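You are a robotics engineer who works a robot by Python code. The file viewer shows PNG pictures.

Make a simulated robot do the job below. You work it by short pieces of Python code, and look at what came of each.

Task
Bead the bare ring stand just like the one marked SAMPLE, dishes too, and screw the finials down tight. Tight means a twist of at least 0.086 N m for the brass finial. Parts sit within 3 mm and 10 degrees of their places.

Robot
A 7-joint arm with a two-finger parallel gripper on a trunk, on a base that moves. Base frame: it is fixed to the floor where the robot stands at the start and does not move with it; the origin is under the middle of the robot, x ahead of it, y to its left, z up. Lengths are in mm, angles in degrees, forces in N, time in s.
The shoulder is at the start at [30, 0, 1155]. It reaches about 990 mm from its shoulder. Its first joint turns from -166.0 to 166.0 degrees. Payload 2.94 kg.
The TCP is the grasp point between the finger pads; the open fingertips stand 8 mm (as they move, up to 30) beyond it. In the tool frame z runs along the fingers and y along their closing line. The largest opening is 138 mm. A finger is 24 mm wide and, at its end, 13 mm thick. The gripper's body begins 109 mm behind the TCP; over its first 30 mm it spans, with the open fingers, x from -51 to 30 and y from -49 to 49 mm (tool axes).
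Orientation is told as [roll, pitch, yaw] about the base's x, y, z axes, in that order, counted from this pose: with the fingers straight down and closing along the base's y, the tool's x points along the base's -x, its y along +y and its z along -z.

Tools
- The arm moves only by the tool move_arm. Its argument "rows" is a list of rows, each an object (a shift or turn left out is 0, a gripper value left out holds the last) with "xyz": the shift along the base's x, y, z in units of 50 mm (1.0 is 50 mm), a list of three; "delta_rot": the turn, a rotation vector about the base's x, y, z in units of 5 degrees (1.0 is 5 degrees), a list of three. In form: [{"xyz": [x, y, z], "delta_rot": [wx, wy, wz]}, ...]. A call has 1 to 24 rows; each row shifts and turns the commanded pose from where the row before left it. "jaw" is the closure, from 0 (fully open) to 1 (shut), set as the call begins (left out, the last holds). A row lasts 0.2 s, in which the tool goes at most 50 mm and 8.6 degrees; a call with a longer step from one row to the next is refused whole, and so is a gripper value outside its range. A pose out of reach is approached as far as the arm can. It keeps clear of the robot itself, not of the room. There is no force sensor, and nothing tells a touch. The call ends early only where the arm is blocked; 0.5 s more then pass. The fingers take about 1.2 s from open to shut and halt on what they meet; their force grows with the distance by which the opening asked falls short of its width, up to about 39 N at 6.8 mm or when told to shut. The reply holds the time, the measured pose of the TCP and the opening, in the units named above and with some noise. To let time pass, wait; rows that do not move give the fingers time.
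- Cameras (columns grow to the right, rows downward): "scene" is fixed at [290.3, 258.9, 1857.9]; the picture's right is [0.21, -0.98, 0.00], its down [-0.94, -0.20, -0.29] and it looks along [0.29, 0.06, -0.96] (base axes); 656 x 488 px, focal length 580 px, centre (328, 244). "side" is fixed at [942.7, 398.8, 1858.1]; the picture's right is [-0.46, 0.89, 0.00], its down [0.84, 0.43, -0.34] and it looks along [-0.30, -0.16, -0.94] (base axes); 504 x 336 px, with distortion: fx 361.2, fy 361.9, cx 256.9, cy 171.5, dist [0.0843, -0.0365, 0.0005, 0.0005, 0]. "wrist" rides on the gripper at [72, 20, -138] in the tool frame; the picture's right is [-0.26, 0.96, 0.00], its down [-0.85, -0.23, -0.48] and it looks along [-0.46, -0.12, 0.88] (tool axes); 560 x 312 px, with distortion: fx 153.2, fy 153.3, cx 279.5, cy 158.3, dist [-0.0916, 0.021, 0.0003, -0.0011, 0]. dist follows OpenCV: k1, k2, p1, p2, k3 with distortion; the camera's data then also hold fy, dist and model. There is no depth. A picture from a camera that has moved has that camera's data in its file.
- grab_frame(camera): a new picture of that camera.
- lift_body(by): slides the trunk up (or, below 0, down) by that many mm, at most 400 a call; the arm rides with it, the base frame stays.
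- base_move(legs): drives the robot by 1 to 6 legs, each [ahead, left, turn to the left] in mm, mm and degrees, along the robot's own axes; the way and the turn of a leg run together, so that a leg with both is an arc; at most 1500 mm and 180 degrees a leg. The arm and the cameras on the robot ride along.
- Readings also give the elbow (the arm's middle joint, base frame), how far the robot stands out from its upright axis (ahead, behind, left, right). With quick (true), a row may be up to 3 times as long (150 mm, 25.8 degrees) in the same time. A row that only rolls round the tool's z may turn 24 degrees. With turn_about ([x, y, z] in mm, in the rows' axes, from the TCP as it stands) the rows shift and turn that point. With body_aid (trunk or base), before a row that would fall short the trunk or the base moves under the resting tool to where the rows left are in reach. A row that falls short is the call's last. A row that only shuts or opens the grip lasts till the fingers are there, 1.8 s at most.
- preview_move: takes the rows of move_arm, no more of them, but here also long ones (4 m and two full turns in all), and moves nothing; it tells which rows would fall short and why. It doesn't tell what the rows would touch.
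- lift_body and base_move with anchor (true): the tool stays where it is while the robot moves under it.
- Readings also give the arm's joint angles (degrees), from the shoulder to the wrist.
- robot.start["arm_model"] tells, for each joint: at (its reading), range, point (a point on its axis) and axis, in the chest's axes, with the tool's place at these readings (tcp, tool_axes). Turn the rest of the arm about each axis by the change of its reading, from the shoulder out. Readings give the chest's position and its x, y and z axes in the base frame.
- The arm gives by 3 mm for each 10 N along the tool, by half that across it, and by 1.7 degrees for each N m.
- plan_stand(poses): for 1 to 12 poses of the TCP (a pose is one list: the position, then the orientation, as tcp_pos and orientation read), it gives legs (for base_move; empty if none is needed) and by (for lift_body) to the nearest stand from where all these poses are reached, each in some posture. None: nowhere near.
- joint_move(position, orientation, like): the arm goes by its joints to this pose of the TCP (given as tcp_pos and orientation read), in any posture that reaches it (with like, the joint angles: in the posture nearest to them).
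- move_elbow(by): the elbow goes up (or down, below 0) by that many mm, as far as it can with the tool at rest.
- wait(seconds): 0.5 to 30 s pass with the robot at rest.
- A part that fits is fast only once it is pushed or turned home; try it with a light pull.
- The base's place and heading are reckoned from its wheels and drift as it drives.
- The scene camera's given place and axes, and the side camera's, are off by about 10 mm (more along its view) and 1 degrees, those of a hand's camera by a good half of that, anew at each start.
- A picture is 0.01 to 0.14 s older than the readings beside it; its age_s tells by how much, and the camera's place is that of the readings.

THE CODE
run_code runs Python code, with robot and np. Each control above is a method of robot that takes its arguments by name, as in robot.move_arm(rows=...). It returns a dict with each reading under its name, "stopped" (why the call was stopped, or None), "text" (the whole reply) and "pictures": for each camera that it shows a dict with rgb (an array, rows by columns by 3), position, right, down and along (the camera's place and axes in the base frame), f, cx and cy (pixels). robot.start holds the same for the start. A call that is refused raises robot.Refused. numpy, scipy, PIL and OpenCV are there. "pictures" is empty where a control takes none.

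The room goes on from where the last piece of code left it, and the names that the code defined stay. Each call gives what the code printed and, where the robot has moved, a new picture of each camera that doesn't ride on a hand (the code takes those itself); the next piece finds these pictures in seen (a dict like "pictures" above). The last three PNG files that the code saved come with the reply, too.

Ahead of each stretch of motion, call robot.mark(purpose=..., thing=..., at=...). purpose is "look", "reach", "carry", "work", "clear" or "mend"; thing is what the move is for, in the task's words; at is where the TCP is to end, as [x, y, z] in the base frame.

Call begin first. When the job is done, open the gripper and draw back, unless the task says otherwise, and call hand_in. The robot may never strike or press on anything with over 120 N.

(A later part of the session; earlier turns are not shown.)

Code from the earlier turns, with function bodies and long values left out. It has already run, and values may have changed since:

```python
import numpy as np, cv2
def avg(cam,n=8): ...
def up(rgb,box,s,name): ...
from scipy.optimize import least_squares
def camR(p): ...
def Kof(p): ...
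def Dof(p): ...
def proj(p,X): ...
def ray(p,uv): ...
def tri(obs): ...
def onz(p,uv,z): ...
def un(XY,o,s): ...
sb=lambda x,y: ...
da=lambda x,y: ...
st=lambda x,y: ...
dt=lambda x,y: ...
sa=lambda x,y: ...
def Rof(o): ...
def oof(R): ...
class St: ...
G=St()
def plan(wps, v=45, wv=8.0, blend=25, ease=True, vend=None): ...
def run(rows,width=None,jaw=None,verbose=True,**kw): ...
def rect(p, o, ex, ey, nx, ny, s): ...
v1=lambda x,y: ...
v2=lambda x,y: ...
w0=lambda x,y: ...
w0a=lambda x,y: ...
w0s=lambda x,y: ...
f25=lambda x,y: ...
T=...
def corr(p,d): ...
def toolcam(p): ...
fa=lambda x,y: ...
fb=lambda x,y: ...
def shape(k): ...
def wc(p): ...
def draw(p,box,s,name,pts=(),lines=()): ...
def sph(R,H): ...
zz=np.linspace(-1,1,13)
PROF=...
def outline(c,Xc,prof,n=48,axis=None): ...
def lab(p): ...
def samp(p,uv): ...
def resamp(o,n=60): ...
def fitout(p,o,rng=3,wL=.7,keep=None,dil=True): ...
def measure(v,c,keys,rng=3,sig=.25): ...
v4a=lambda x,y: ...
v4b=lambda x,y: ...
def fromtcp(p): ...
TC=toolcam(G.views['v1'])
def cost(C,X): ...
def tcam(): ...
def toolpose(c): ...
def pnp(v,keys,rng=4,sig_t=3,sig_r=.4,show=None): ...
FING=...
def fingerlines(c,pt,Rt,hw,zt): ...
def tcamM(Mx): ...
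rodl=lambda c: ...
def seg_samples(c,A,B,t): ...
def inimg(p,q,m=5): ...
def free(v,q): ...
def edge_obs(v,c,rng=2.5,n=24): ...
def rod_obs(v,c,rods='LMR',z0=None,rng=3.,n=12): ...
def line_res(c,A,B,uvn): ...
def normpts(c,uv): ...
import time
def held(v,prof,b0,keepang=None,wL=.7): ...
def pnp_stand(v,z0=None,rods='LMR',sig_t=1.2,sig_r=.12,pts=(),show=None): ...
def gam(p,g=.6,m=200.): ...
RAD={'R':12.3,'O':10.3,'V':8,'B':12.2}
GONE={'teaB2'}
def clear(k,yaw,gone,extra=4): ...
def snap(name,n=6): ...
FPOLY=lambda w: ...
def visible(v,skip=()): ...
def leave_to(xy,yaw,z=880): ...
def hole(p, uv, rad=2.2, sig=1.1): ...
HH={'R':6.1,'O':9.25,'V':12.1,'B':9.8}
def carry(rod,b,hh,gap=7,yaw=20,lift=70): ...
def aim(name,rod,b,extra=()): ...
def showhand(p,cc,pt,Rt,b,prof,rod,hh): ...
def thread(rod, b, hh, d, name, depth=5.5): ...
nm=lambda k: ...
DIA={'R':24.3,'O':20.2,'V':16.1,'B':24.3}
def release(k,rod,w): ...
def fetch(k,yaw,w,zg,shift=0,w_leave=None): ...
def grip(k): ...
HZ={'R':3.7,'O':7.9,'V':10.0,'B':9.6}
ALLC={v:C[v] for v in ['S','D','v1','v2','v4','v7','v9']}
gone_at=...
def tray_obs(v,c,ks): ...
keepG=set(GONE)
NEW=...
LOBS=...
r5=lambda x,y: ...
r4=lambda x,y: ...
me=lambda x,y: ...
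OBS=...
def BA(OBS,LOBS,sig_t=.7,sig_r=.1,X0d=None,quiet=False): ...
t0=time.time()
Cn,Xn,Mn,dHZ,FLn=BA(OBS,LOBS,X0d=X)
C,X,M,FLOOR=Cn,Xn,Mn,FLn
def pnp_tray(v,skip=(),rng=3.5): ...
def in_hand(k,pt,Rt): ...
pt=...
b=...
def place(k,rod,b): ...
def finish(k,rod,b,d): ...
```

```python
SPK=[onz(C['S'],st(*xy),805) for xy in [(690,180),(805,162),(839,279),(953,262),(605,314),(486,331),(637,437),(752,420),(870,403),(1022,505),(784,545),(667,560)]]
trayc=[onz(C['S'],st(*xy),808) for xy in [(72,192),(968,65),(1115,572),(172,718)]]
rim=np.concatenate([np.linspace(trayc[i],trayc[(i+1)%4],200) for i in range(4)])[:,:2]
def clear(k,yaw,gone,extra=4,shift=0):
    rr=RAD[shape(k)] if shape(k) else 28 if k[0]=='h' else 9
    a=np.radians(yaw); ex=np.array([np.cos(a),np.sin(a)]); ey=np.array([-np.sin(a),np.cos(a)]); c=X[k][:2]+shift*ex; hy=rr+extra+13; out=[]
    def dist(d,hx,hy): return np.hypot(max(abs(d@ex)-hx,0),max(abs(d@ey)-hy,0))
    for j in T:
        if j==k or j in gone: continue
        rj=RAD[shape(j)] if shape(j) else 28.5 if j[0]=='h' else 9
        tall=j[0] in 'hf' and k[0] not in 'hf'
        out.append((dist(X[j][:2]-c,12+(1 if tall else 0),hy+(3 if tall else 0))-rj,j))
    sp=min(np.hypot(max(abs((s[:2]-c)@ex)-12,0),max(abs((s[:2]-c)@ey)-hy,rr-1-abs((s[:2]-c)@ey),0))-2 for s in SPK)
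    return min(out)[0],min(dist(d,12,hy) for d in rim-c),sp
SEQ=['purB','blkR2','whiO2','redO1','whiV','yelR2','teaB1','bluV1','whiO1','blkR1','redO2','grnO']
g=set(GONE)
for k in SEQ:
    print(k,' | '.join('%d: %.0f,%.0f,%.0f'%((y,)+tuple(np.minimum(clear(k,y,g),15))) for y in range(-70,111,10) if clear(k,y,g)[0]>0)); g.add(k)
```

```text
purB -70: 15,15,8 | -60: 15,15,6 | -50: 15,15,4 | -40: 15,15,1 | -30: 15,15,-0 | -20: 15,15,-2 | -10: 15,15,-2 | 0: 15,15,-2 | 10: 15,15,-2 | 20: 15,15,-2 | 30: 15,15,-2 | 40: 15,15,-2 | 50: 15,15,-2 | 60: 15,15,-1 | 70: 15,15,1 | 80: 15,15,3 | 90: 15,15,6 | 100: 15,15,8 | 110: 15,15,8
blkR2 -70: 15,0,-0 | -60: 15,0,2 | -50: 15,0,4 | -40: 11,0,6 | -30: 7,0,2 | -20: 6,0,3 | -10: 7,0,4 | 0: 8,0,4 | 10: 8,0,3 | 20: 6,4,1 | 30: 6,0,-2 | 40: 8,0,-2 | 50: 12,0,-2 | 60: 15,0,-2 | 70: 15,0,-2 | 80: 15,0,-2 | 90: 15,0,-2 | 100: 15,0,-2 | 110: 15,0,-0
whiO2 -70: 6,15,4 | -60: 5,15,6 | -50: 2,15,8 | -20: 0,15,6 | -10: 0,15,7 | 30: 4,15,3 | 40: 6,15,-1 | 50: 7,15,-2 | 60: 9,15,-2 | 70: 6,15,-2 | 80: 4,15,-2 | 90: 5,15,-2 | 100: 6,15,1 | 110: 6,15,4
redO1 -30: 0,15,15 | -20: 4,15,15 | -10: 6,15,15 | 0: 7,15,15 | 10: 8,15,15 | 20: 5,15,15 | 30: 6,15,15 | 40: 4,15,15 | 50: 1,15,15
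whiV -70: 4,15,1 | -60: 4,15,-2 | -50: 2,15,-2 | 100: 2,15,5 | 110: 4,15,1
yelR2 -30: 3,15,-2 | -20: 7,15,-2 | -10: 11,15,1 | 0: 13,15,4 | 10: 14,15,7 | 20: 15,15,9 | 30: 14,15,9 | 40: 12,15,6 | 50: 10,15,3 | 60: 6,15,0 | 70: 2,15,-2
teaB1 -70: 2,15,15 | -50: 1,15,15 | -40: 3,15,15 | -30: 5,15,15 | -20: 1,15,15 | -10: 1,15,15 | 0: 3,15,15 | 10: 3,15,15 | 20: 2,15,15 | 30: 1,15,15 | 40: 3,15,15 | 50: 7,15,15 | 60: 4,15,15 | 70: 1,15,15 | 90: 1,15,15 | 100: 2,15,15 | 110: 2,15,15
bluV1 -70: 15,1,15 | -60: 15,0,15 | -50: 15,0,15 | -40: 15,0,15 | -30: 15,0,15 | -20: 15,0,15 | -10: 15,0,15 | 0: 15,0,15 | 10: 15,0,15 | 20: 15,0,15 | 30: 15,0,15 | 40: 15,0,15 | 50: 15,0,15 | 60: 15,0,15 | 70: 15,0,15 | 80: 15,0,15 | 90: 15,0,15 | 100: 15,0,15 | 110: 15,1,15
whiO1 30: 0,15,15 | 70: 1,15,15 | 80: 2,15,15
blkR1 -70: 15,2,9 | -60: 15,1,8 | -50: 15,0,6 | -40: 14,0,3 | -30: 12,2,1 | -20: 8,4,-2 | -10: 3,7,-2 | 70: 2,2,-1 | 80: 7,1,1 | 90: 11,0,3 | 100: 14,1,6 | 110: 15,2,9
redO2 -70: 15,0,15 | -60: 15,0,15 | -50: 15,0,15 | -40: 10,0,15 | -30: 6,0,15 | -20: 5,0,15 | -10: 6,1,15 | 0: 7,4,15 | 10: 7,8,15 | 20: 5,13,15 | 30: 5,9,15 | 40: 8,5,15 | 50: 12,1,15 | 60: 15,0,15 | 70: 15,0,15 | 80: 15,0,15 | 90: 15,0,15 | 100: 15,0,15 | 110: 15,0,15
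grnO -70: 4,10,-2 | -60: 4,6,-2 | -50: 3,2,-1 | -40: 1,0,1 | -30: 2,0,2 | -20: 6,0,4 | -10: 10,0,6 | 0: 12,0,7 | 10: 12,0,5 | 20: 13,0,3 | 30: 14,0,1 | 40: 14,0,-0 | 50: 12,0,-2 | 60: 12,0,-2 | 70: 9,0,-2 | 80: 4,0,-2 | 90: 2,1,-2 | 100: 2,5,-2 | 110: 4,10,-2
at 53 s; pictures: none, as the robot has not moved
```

```python
OFF=np.array([1.4,1.0,0.])
release('yelR1','M',33)
b=fetch('purB',-55,33,838)
place('purB','M',b)
```

```text
t 53.4 tcp [464.3, 485.6, 880.0] [0.3, -0.1, 20.0] w 32.3 err [-0.1  1.1  0.4] q [-33.4, 47.0, 16.2, 90.4, -16.7, 44.8, 57.6] chest [211.9, -26.4, 1155.0]
t 57.2 tcp [776.6, 54.2, 882.3] [0.0, -0.1, -55.1] w 32.3 err [0.1 1.1 2.3] q [12.1, 45.1, -2.5, 92.0, 2.6, 42.9, 60.5] chest [211.5, -25.6, 1154.8]
h4 vis [777.7   54.59 880.24] [ -0.02  -0.05 -55.1 ] vis-cmd [1.18 1.46 0.24] med 0.24 max 0.7 10
target px off [-0.03 -0.27 -0.42]
t 58.3 tcp [777.8, 53.7, 838.5] [0.0, -0.1, -55.1] w 32.3 err [0.9 0.9 0.7] q [12.9, 49.7, -1.3, 91.5, 1.5, 38.8, 61.3] chest [211.5, -25.5, 1154.3]
g4 vis [777.56  54.48 837.67] [ -0.03  -0.11 -55.12] vis-cmd [ 0.67  1.69 -0.09] med 0.28 max 1.3 10
t 58.8 tcp [777.8, 53.7, 838.6] [0.0, -0.1, -55.1] w 24.1 err [0.9 0.9 0.8] q [12.9, 49.7, -1.3, 91.5, 1.5, 38.8, 61.3] chest [211.5, -25.6, 1154.3]
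c4 vis [777.6   54.51 837.78] [ -0.03  -0.11 -55.11] vis-cmd [0.7  1.72 0.02] med 0.28 max 1.3 10
in hand: map [-0.46  0.05 24.83] hole open/closed [(array([-0.55,  0.2 ]), np.float64(0.73)), (array([-0.45,  0.13]), np.float64(0.67))]
t 62.7 tcp [463.5, 485.9, 998.8] [0.0, 0.0, 19.7] w 24.1 err [-0.   0.7 -0.8] q [-30.7, 36.5, 20.4, 87.4, -14.0, 58.7, 56.1] chest [210.5, -26.3, 1154.7]
a4 vis [463.85 485.56 999.19] [ 0.01  0.07 19.71] vis-read [-0.04 -0.15 -0.37] vis-cmd [ 0.33  0.41 -0.37] rms 0.14 82
part->rod [  1.     0.91 -16.63]
hole in hand [-2.1   0.55] 0.66
t 63.7 tcp [465.3, 487.1, 987.9] [0.0, 0.1, 19.8] w 24.1 err [0.8 1.  0.7] q [-30.9, 37.7, 20.0, 87.4, -14.3, 57.5, 56.1] chest [210.5, -26.2, 1154.7]
t4 vis [465.37 486.64 987.44] [-0.    0.16 19.78] vis-read [ 0.06 -0.34  0.09] vis-cmd [0.84 0.58 0.2 ] rms 0.14 80
part->rod [-0.48 -0.16 -4.88]
lag -0.58
t 65.2 tcp [464.5, 487.2, 892.3] [0.0, 0.0, 19.7] w 24.1 err [0.3 1.2 0.5] q [-32.9, 46.0, 17.0, 89.9, -16.8, 46.6, 58.0] chest [210.6, -26.3, 1154.7]
t4e vis [465.36 486.97 892.87] [ 0.08  0.05 19.7 ] vis-read [0.29 0.16 0.81] vis-cmd [1.12 1.01 1.05] rms 0.19 74
part->rod [-0.5  -0.54 89.69]
gap under part 2.34
at 65 s; pictures: scene, side, b.png, a.png, c.png
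```

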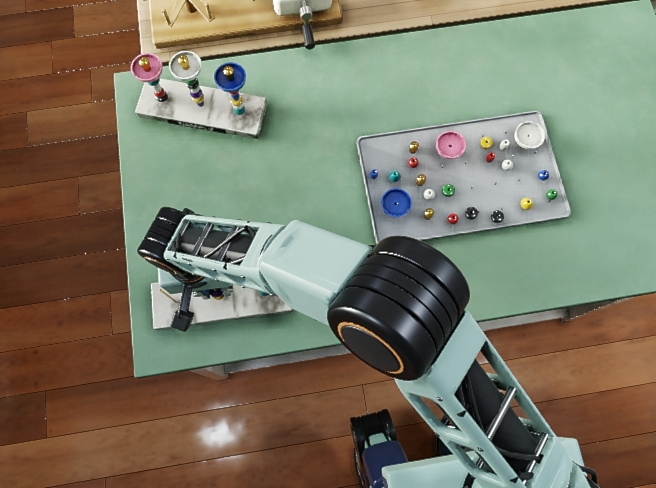

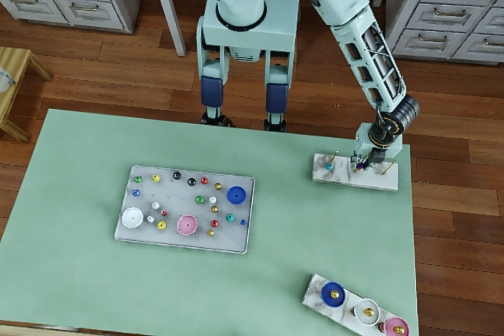

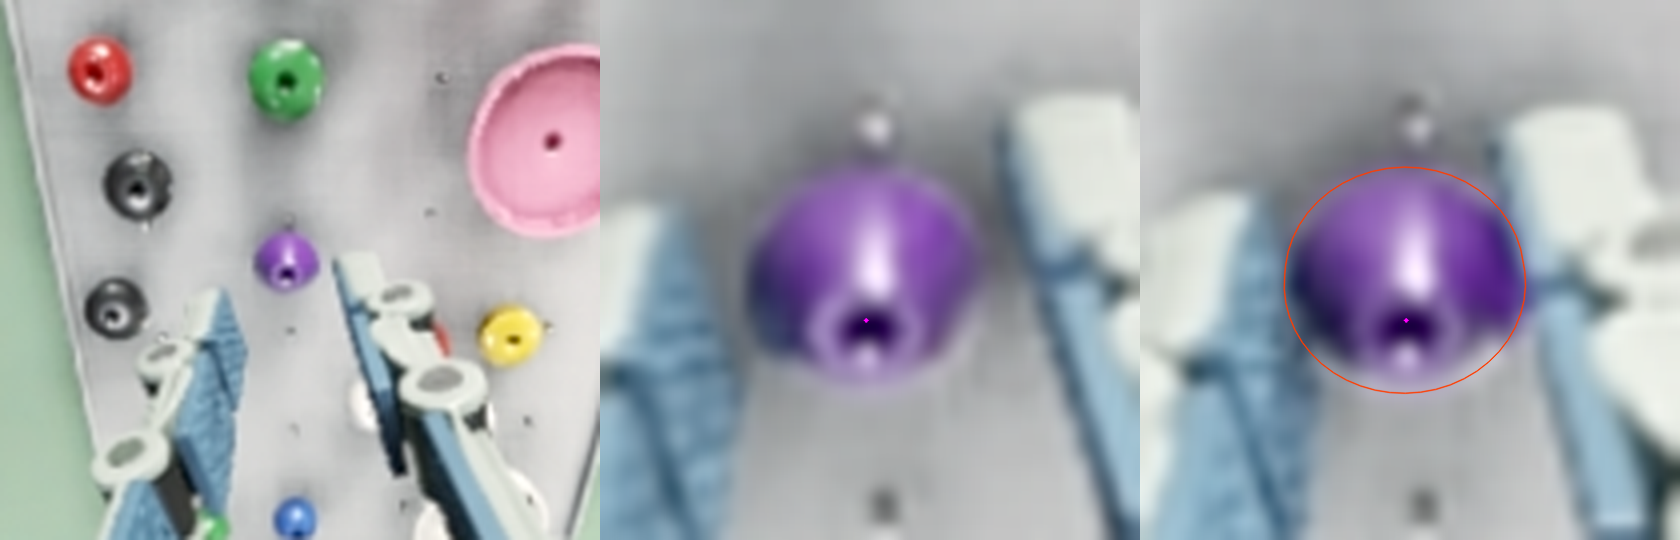

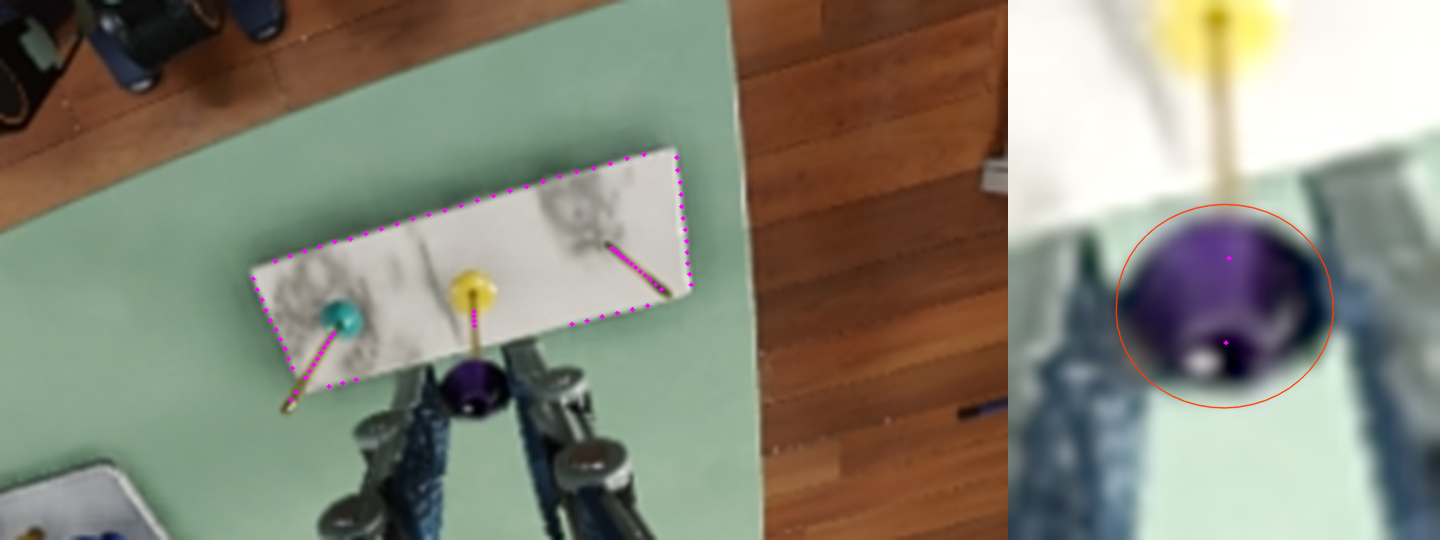

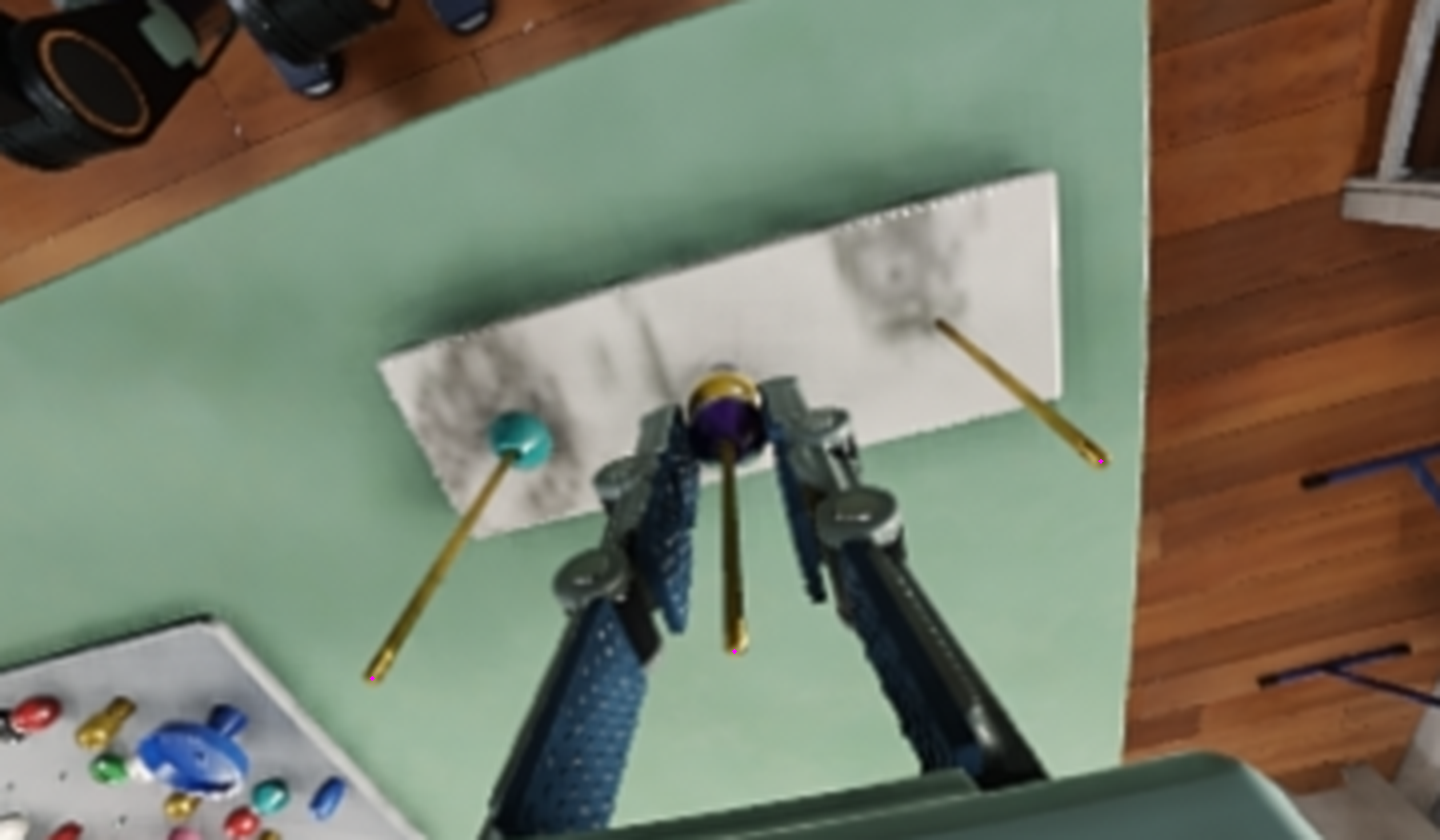

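```python
OFS=np.array([.8,1.1,.1])
def place(k,rod,b):
    n=str(G.n); s=shape(k); hh=HH[s]
    robot.mark(purpose='carry',thing=nm(k),at=[round(X['rod%s_top'%rod][0]),round(X['rod%s_top'%rod][1]),round(G.top[rod]+hh+b[2])])
    carry(rod,b,hh)
    p,cc,pt,Rt,d=aim('a'+n,rod,b); showhand(p,cc,pt,Rt,b,PROF[s],rod,hh); G.d=d
    t=tcam(); h,sc=hole(p,proj(t,b-[0,0,HZ[s]])[0],2.2); hb=onz(t,h,b[2]-HZ[s]); print('hole in hand',hb[:2].round(2),round(sc,2))
    if abs(G.r['width']-DIA[s])>1.2 or np.hypot(*d[:2])>4.5 or (sc>.15 and np.hypot(*(hb-b)[:2])>2.3): raise RuntimeError('look')
    return finish(k,rod,b,d)
release('purB','M',33)
b=fetch('blkR2',20,32,837,shift=-1.2)
place('blkR2','L',b)
```

```text
t 65.8 tcp [464.6, 487.3, 892.2] [0.0, -0.1, 19.9] w 33.3 err [0.4 1.3 0.4] q [-32.9, 46.0, 17.1, 89.9, -16.9, 46.6, 57.7] chest [210.6, -26.2, 1154.7]
t 69.4 tcp [719.7, 13.2, 880.6] [0.1, 0.0, 20.2] w 31.8 err [-0.6  0.9  0.6] q [29.8, 39.3, 15.3, 105.9, -15.8, 36.9, -4.1] chest [212.6, -26.3, 1154.9]
h5 vis [720.08  13.85 879.15] [ 0.18  0.06 20.18] vis-cmd [-0.19  1.52 -0.85] med 0.26 max 0.8 13
target px off [-0.16  0.02  0.06]
t 70.7 tcp [722.8, 12.6, 839.0] [0.0, 0.0, 20.1] w 31.8 err [0.9 0.7 1.1] q [29.0, 44.8, 14.3, 105.0, -18.6, 32.5, -2.0] chest [210.9, -25.1, 1154.9]
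g5 vis [722.7   13.32 837.23] [ 0.11 -0.04 20.12] vis-cmd [ 0.85  1.39 -0.62] med 0.22 max 0.9 13
t 71.7 tcp [722.8, 12.6, 839.0] [0.0, 0.0, 20.1] w 24.4 err [0.9 0.7 1.1] q [29.0, 44.8, 14.3, 105.0, -18.6, 32.5, -1.9] chest [211.0, -25.1, 1154.9]
c5 vis [722.64  13.22 837.27] [ 0.11 -0.04 20.13] vis-cmd [ 0.78  1.29 -0.58] med 0.34 max 0.9 13
in hand: map [-0.32  0.38 28.03] hole open/closed [(array([-0.57,  0.72]), np.float64(0.52)), (array([-0.72,  0.05]), np.float64(0.45))]
t 76.0 tcp [438.7, 562.4, 967.9] [0.0, -0.1, 20.1] w 24.4 err [ 1.3  1.4 -0. ] q [-38.1, 48.4, 20.6, 71.4, -17.1, 62.9, 61.0] chest [210.6, -25.8, 1154.7]
a5 vis [438.58 562.95 967.95] [ 0.04 -0.06 20.07] vis-read [ 0.18  0.95 -0.07] vis-cmd [1.14 1.95 0.01] rms 0.14 78
part->rod [ -0.36  -0.88 -13.02]
hole in hand [-1.99 -0.2 ] 0.31
t 77.1 tcp [438.0, 561.2, 956.4] [0.0, -0.1, 20.1] w 24.4 err [0.9 1.1 0.9] q [-37.2, 49.3, 22.0, 72.3, -18.8, 61.7, 62.0] chest [210.9, -26.5, 1153.6]
t5 vis [438.45 561.58 955.99] [ 0.03 -0.05 20.07] vis-read [0.31 0.61 0.02] vis-cmd [1.37 1.45 0.46] rms 0.14 75
part->rod [-0.22  0.5  -1.05]
lag -0.45
t 78.8 tcp [438.0, 562.0, 855.6] [0.0, -0.1, 20.1] w 24.4 err [1.1 1.6 0.9] q [-38.8, 58.0, 18.9, 73.2, -20.5, 51.9, 63.0] chest [210.8, -26.5, 1153.6]
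t5e vis [439.   562.16 854.86] [ 0.14 -0.12 20.13] vis-read [ 1.06  0.55 -0.05] vis-cmd [2.05 1.74 0.19] rms 0.3 68
part->rod [ -0.79  -0.15 100.07]
gap under part 1.23
at 79 s; pictures: scene, side, b.png, a.png, c.png
```

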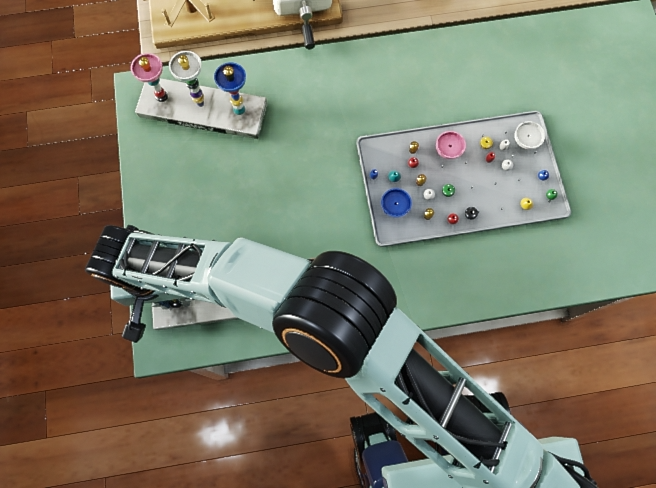

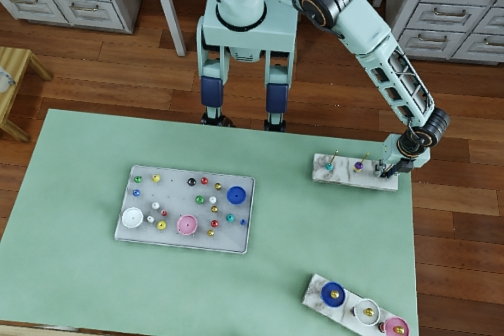

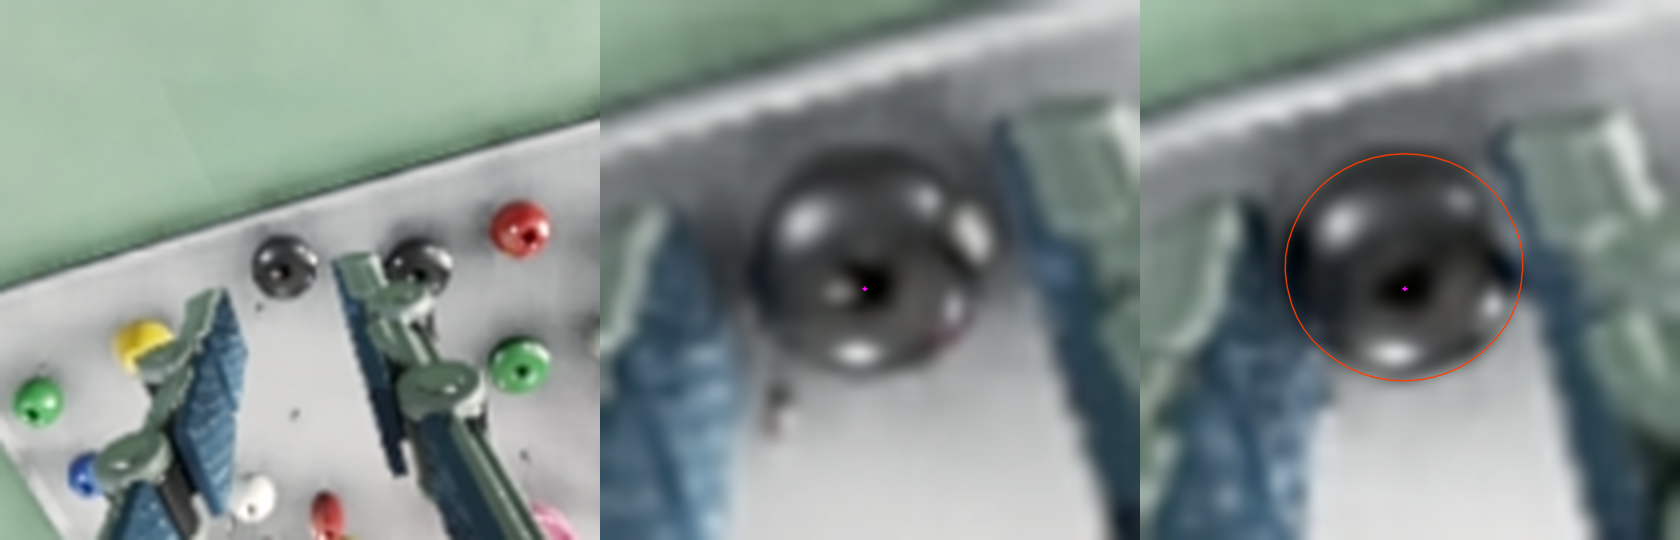

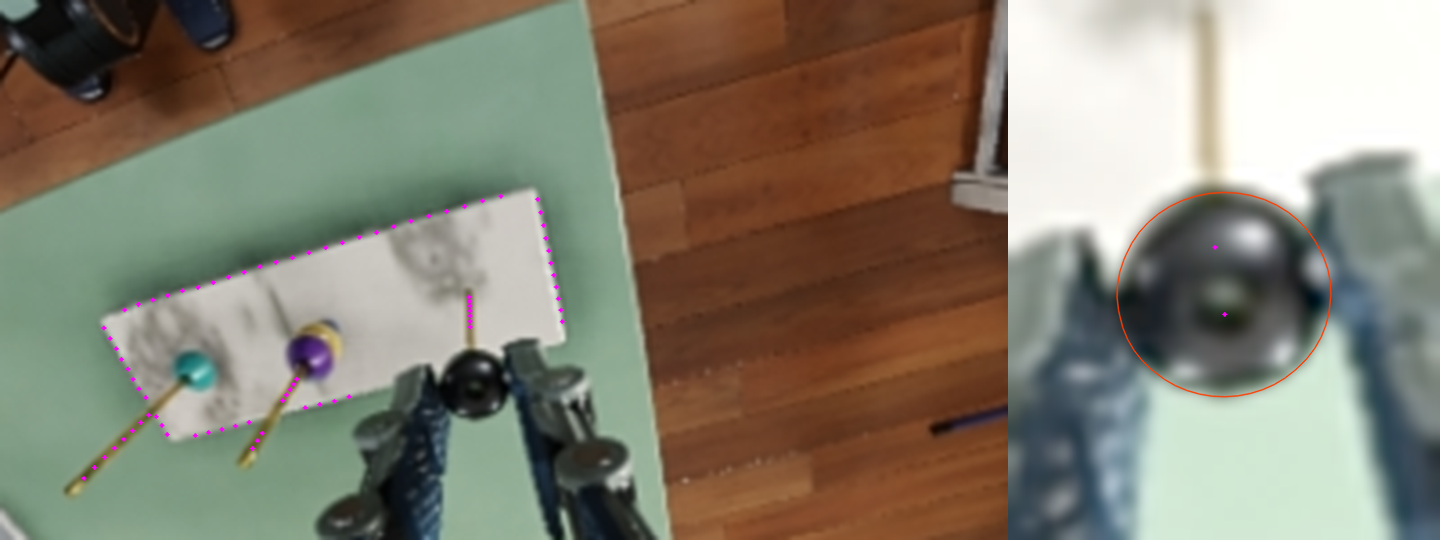

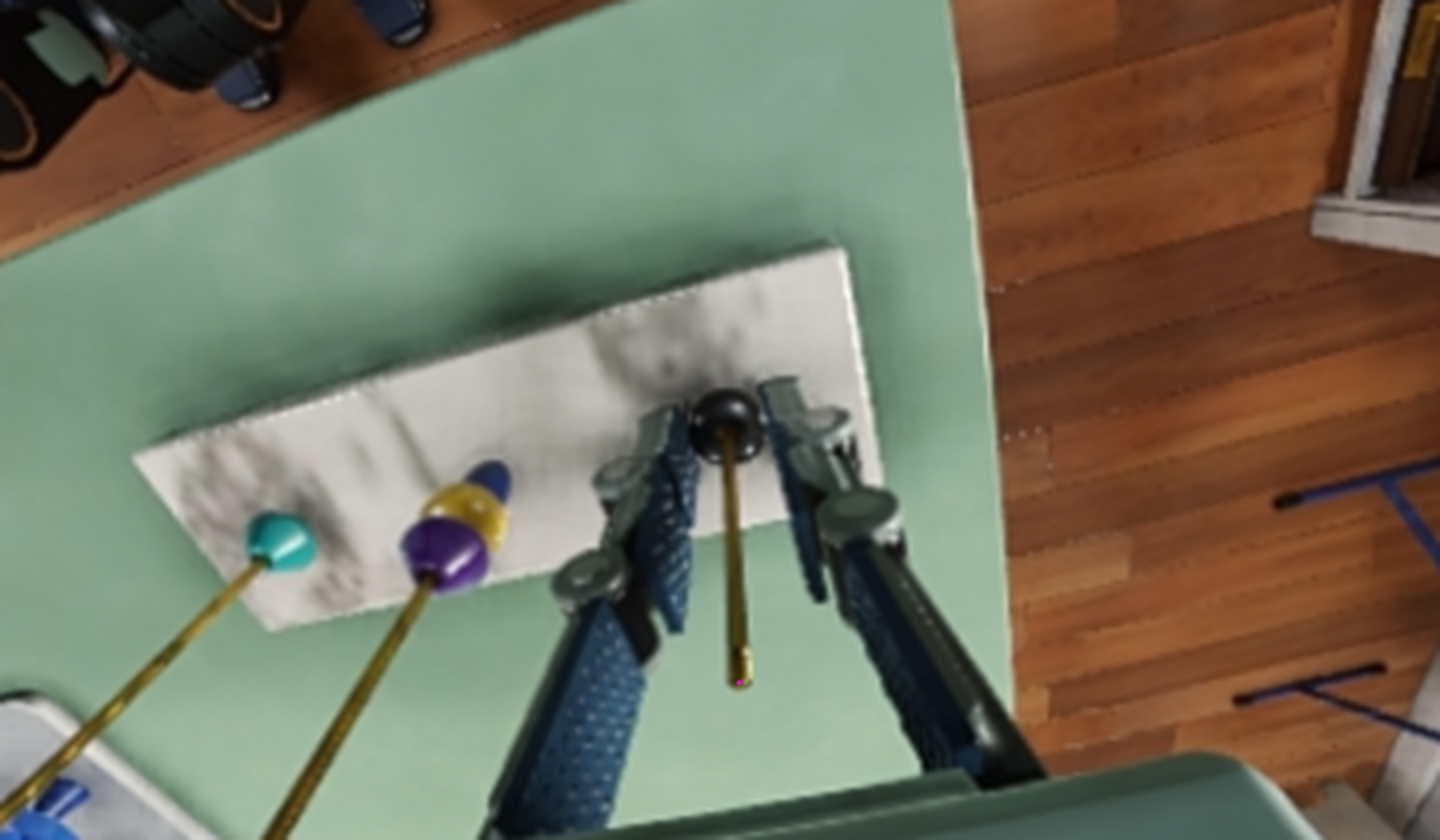

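```python
def best(k,w,ys,shifts=(0,-1.5,1.5,-3,3),use=(1,1,1)):
    rr=RAD[shape(k)] if shape(k) else 28 if k[0]=='h' else 9; out=[]
    for y in ys:
        for s in shifts:
            c=np.array(clear(k,y,GONE,w/2-rr,s)); out.append((min(c[0],c[1]+1 if use[1] else 99,c[2]+2 if use[2] else 99)-.4*abs(s)-.01*abs(y-20),y,s,c.round(1)))
    out.sort(key=lambda o:-o[0]); print(k,out[:3]); return out[0][1:3]
y,s=best('whiO2',30,range(-70,111,5),(0,-1.5,1.5))
release('blkR2','L',31)
b=fetch('whiO2',y,30,838,shift=s,w_leave=31)
place('whiO2','R',b)
```

```text
whiO2 [(np.float64(4.889224654821003), 30, -1.5, array([ 5.6, 61.9,  4.4])), (np.float64(4.844153911650485), -70, 0, array([ 5.7, 74.5,  4.4])), (np.float64(4.844153911650485), 110, 0, array([ 5.7, 74.5,  4.4]))]
t 79.4 tcp [438.1, 561.9, 855.5] [0.1, -0.1, 20.1] w 30.8 err [1.2 1.5 0.8] q [-38.8, 58.0, 19.0, 73.3, -20.5, 51.8, 63.0] chest [210.9, -26.4, 1153.6]
t 83.7 tcp [829.8, 7.0, 880.2] [0.0, -0.1, 29.8] w 30.8 err [1.  0.3 0.2] q [32.1, 52.9, 21.2, 79.5, -21.6, 51.3, -13.8] chest [210.8, -26.4, 1153.5]
h6 vis [829.04   7.1  879.77] [-0.   -0.22 29.8 ] vis-cmd [ 0.27  0.43 -0.23] med 0.23 max 1.2 21
target px off [-0.11  0.39  0.14]
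t 84.8 tcp [830.7, 6.8, 837.8] [0.0, -0.1, 29.8] w 30.8 err [ 1.  -0.6 -0.4] q [31.1, 57.2, 19.7, 78.7, -22.5, 47.7, -13.3] chest [210.9, -26.4, 1153.5]
g6 vis [830.28   7.6  837.72] [ 0.03 -0.24 29.83] vis-cmd [ 0.56  0.22 -0.51] med 0.28 max 1.2 21
t 85.8 tcp [830.8, 6.8, 837.6] [0.0, -0.2, 30.2] w 21.2 err [ 1.1 -0.6 -0.6] q [31.2, 57.3, 19.8, 78.7, -22.6, 47.7, -13.7] chest [210.9, -26.4, 1153.5]
c6 vis [830.33   7.62 837.53] [-0.   -0.29 30.31] vis-cmd [ 0.61  0.24 -0.7 ] med 0.37 max 1.2 21
in hand: map [-1.27  0.12 25.07] hole open/closed [(array([-1.26,  0.2 ]), np.float64(0.23)), (array([-2.55,  0.38]), np.float64(0.32))]
t 89.7 tcp [491.4, 410.8, 985.9] [0.2, -0.1, 20.3] w 21.2 err [ 1.4  1.1 -0.9] q [-17.7, 31.0, 26.9, 101.1, -17.2, 51.8, 52.7] chest [211.5, -26.8, 1155.5]
a6 vis [491.19 410.82 985.64] [ 0.3  -0.11 20.31] vis-read [ 0.11  0.18 -0.56] vis-cmd [ 1.21  1.16 -1.12] rms 0.11 83
part->rod [ -0.41  -0.2  -15.03]
hole in hand [-2.36 -0.67] 0.65
t 90.8 tcp [490.4, 409.2, 974.2] [0.2, -0.2, 19.7] w 21.2 err [ 0.8 -0.3 -1.3] q [-18.1, 31.8, 26.3, 101.7, -17.6, 50.3, 53.5] chest [211.5, -26.7, 1155.5]
t6 vis [490.85 410.04 975.06] [ 0.26 -0.1  19.82] vis-read [ 0.56 -0.23 -0.09] vis-cmd [ 1.28  0.58 -0.42] rms 0.13 80
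part->rod [-0.07  0.6  -4.45]
lag -0.7
t 92.7 tcp [490.4, 410.7, 875.0] [0.1, -0.1, 19.8] w 21.2 err [ 0.9  0.9 -0.3] q [-21.3, 42.3, 22.2, 103.4, -23.7, 38.9, 58.2] chest [211.3, -25.0, 1153.8]
t6e vis [491.02 410.09 875.23] [ 0.12  0.   19.89] vis-read [ 0.43 -0.59  0.09] vis-cmd [ 1.49  0.27 -0.11] rms 0.25 73
part->rod [-0.22  0.63 95.38]
gap under part 1.81
at 93 s; pictures: scene, side, b.png, a.png, c.png
```

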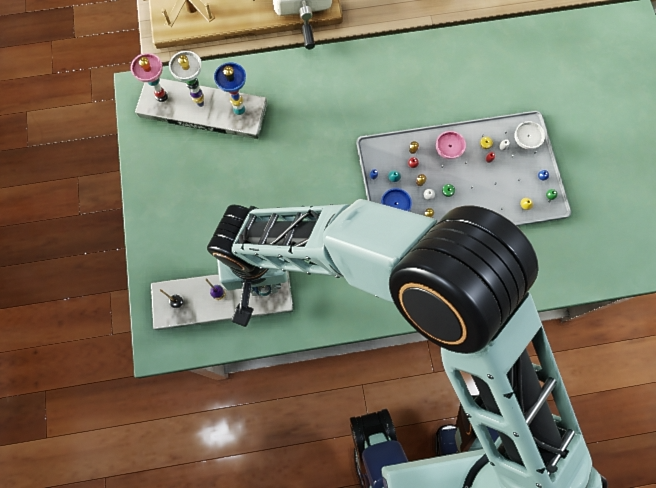

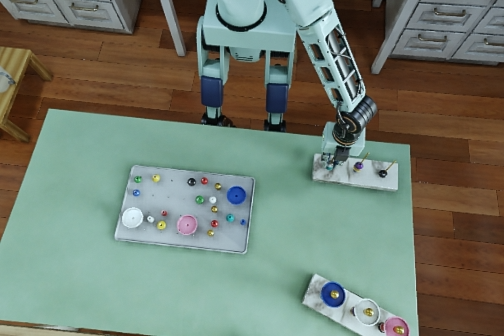

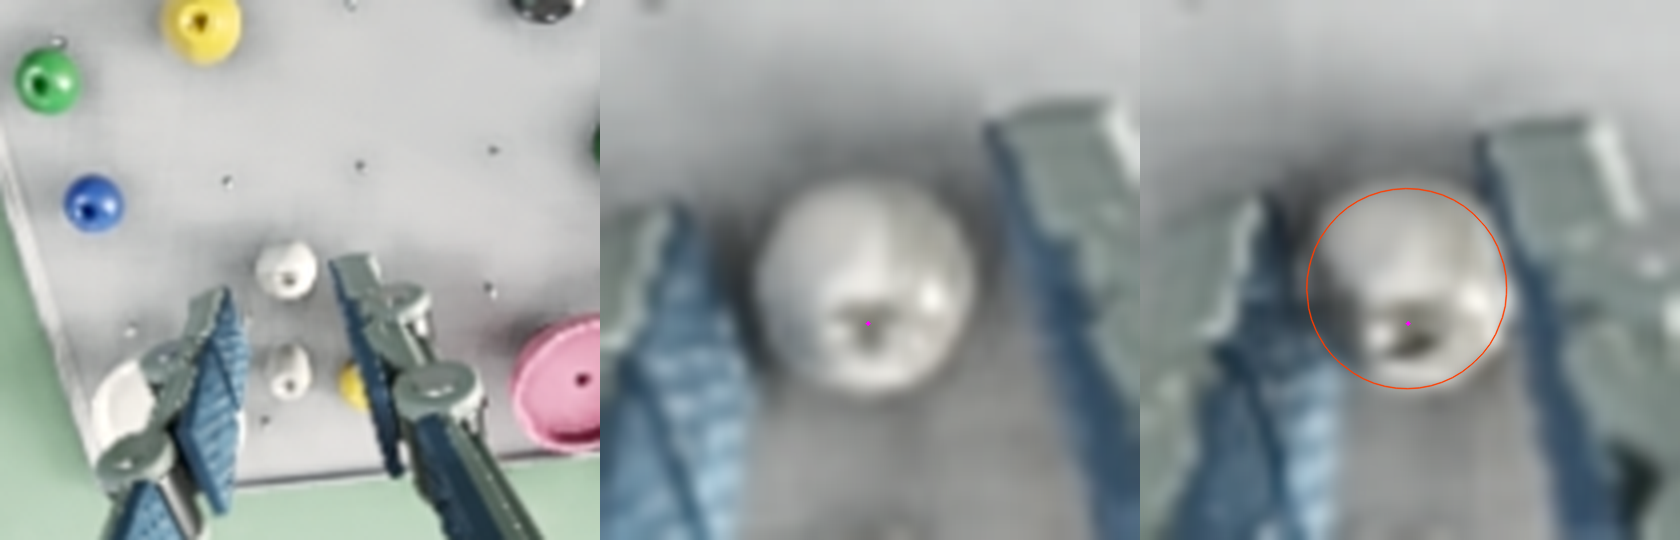

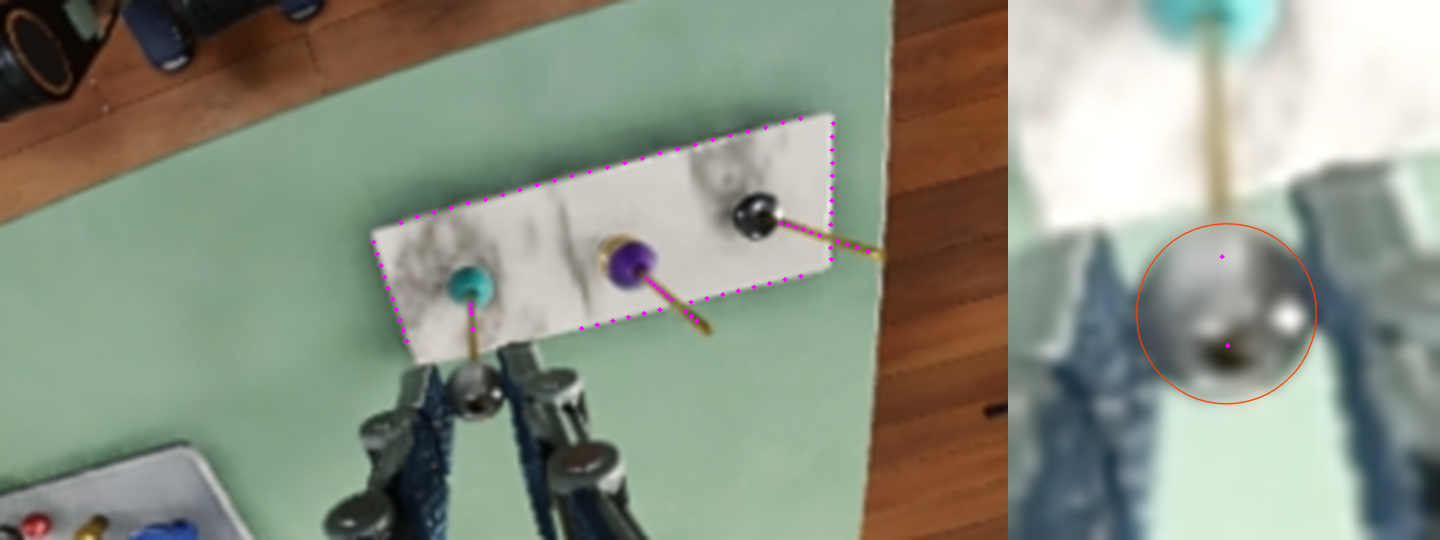

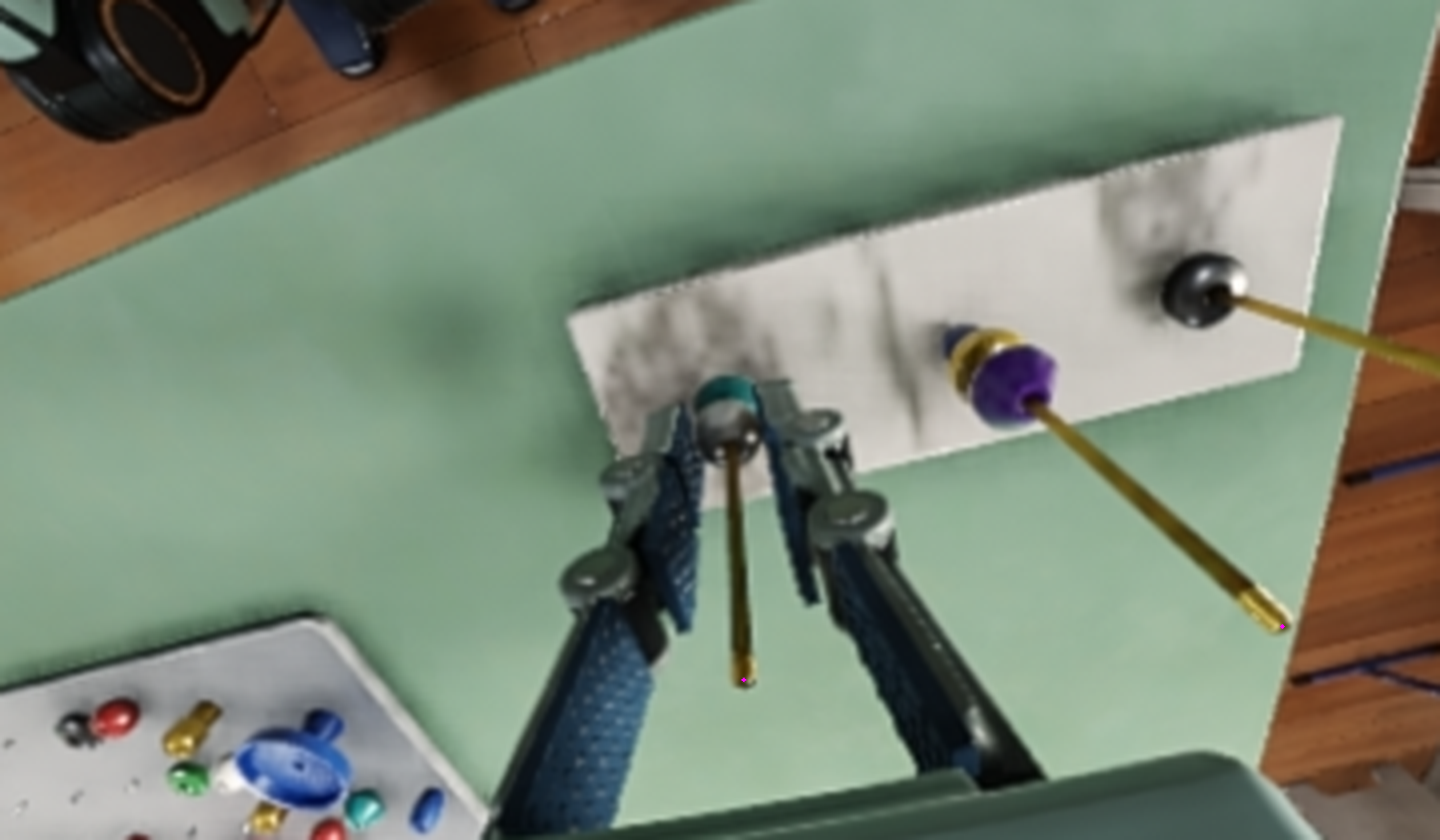

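```python
DIA['O']=20.7; OFF=np.array([.7,.9,-.3]); OFS=np.array([1.1,1.1,-.2])
release('whiO2','R',30)
b=fetch('redO1',10,30,838)
place('redO1','L',b)
```

```text
t 93.2 tcp [490.4, 410.6, 875.1] [0.1, -0.1, 19.8] w 30.2 err [ 0.9  0.8 -0.2] q [-21.3, 42.2, 22.2, 103.4, -23.7, 39.0, 58.2] chest [211.3, -25.0, 1153.8]
t 96.2 tcp [799.4, 188.9, 881.0] [0.2, 0.1, 10.1] w 30.2 err [1.1 1.4 0.7] q [12.9, 53.5, 19.1, 77.5, -19.2, 52.2, 21.8] chest [212.0, -26.4, 1153.7]
h7 vis [799.22 187.74 879.84] [ 0.19  0.13 10.09] vis-cmd [ 0.93  0.22 -0.46] med 0.33 max 0.7 25
target px off [ 0.02 -0.03 -0.09]
t 97.3 tcp [798.4, 190.1, 837.8] [0.1, 0.1, 10.1] w 30.2 err [ 0.3  1.8 -0.7] q [12.6, 57.9, 19.0, 77.1, -21.4, 48.6, 23.3] chest [212.1, -26.4, 1154.0]
g7 vis [798.75 189.4  837.36] [ 0.09  0.13 10.06] vis-cmd [ 0.65  1.07 -1.11] med 0.31 max 1.3 24
t 98.4 tcp [798.4, 189.9, 837.9] [0.1, 0.1, 10.1] w 21.2 err [ 0.3  1.6 -0.6] q [12.6, 57.8, 19.0, 77.2, -21.4, 48.6, 23.3] chest [212.1, -26.4, 1154.0]
c7 vis [798.46 189.3  837.62] [ 0.11  0.07 10.09] vis-cmd [ 0.36  0.97 -0.84] med 0.33 max 0.8 24
in hand: map [-0.4  -1.   24.93] hole open/closed [(array([-0.96, -0.6 ]), np.float64(0.48)), (array([-1.13,  0.22]), np.float64(0.39))]
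t 102.2 tcp [438.5, 563.0, 968.7] [0.0, 0.0, 20.1] w 21.2 err [1.6 2.1 0.4] q [-35.3, 49.4, 25.9, 71.3, -21.7, 64.0, 63.8] chest [212.5, -26.1, 1154.6]
a7 vis [438.02 562.65 968.58] [-0.08  0.   20.04] vis-read [0.46 0.4  0.25] vis-cmd [1.07 1.72 0.3 ] rms 0.15 76
part->rod [  0.02  -0.59 -16.76]
hole in hand [-1.38  0.74] 0.58
t 103.3 tcp [437.5, 561.7, 955.8] [0.0, 0.0, 20.1] w 21.2 err [0.5 1.4 0.5] q [-35.3, 50.2, 25.5, 72.0, -21.9, 62.5, 63.9] chest [212.5, -26.1, 1154.6]
t7 vis [438.33 562.   955.68] [-0.05  0.02 20.04] vis-read [1.04 0.68 0.29] vis-cmd [1.37 1.66 0.4 ] rms 0.13 76
part->rod [-0.28  0.05 -3.85]
lag -0.1
t 104.7 tcp [438.1, 561.6, 867.5] [0.0, 0.0, 20.1] w 21.2 err [1.3 1.2 0.5] q [-36.9, 57.6, 22.5, 73.4, -23.7, 53.6, 65.1] chest [212.5, -26.0, 1154.6]
t7e vis [437.84 561.81 866.83] [ 0.03 -0.02 20.07] vis-read [0.49 0.59 0.02] vis-cmd [ 1.05  1.44 -0.15] rms 0.28 68
part->rod [ 0.2  0.2 85. ]
gap under part 0.95
at 105 s; pictures: scene, side, b.png, a.png, c.png
```

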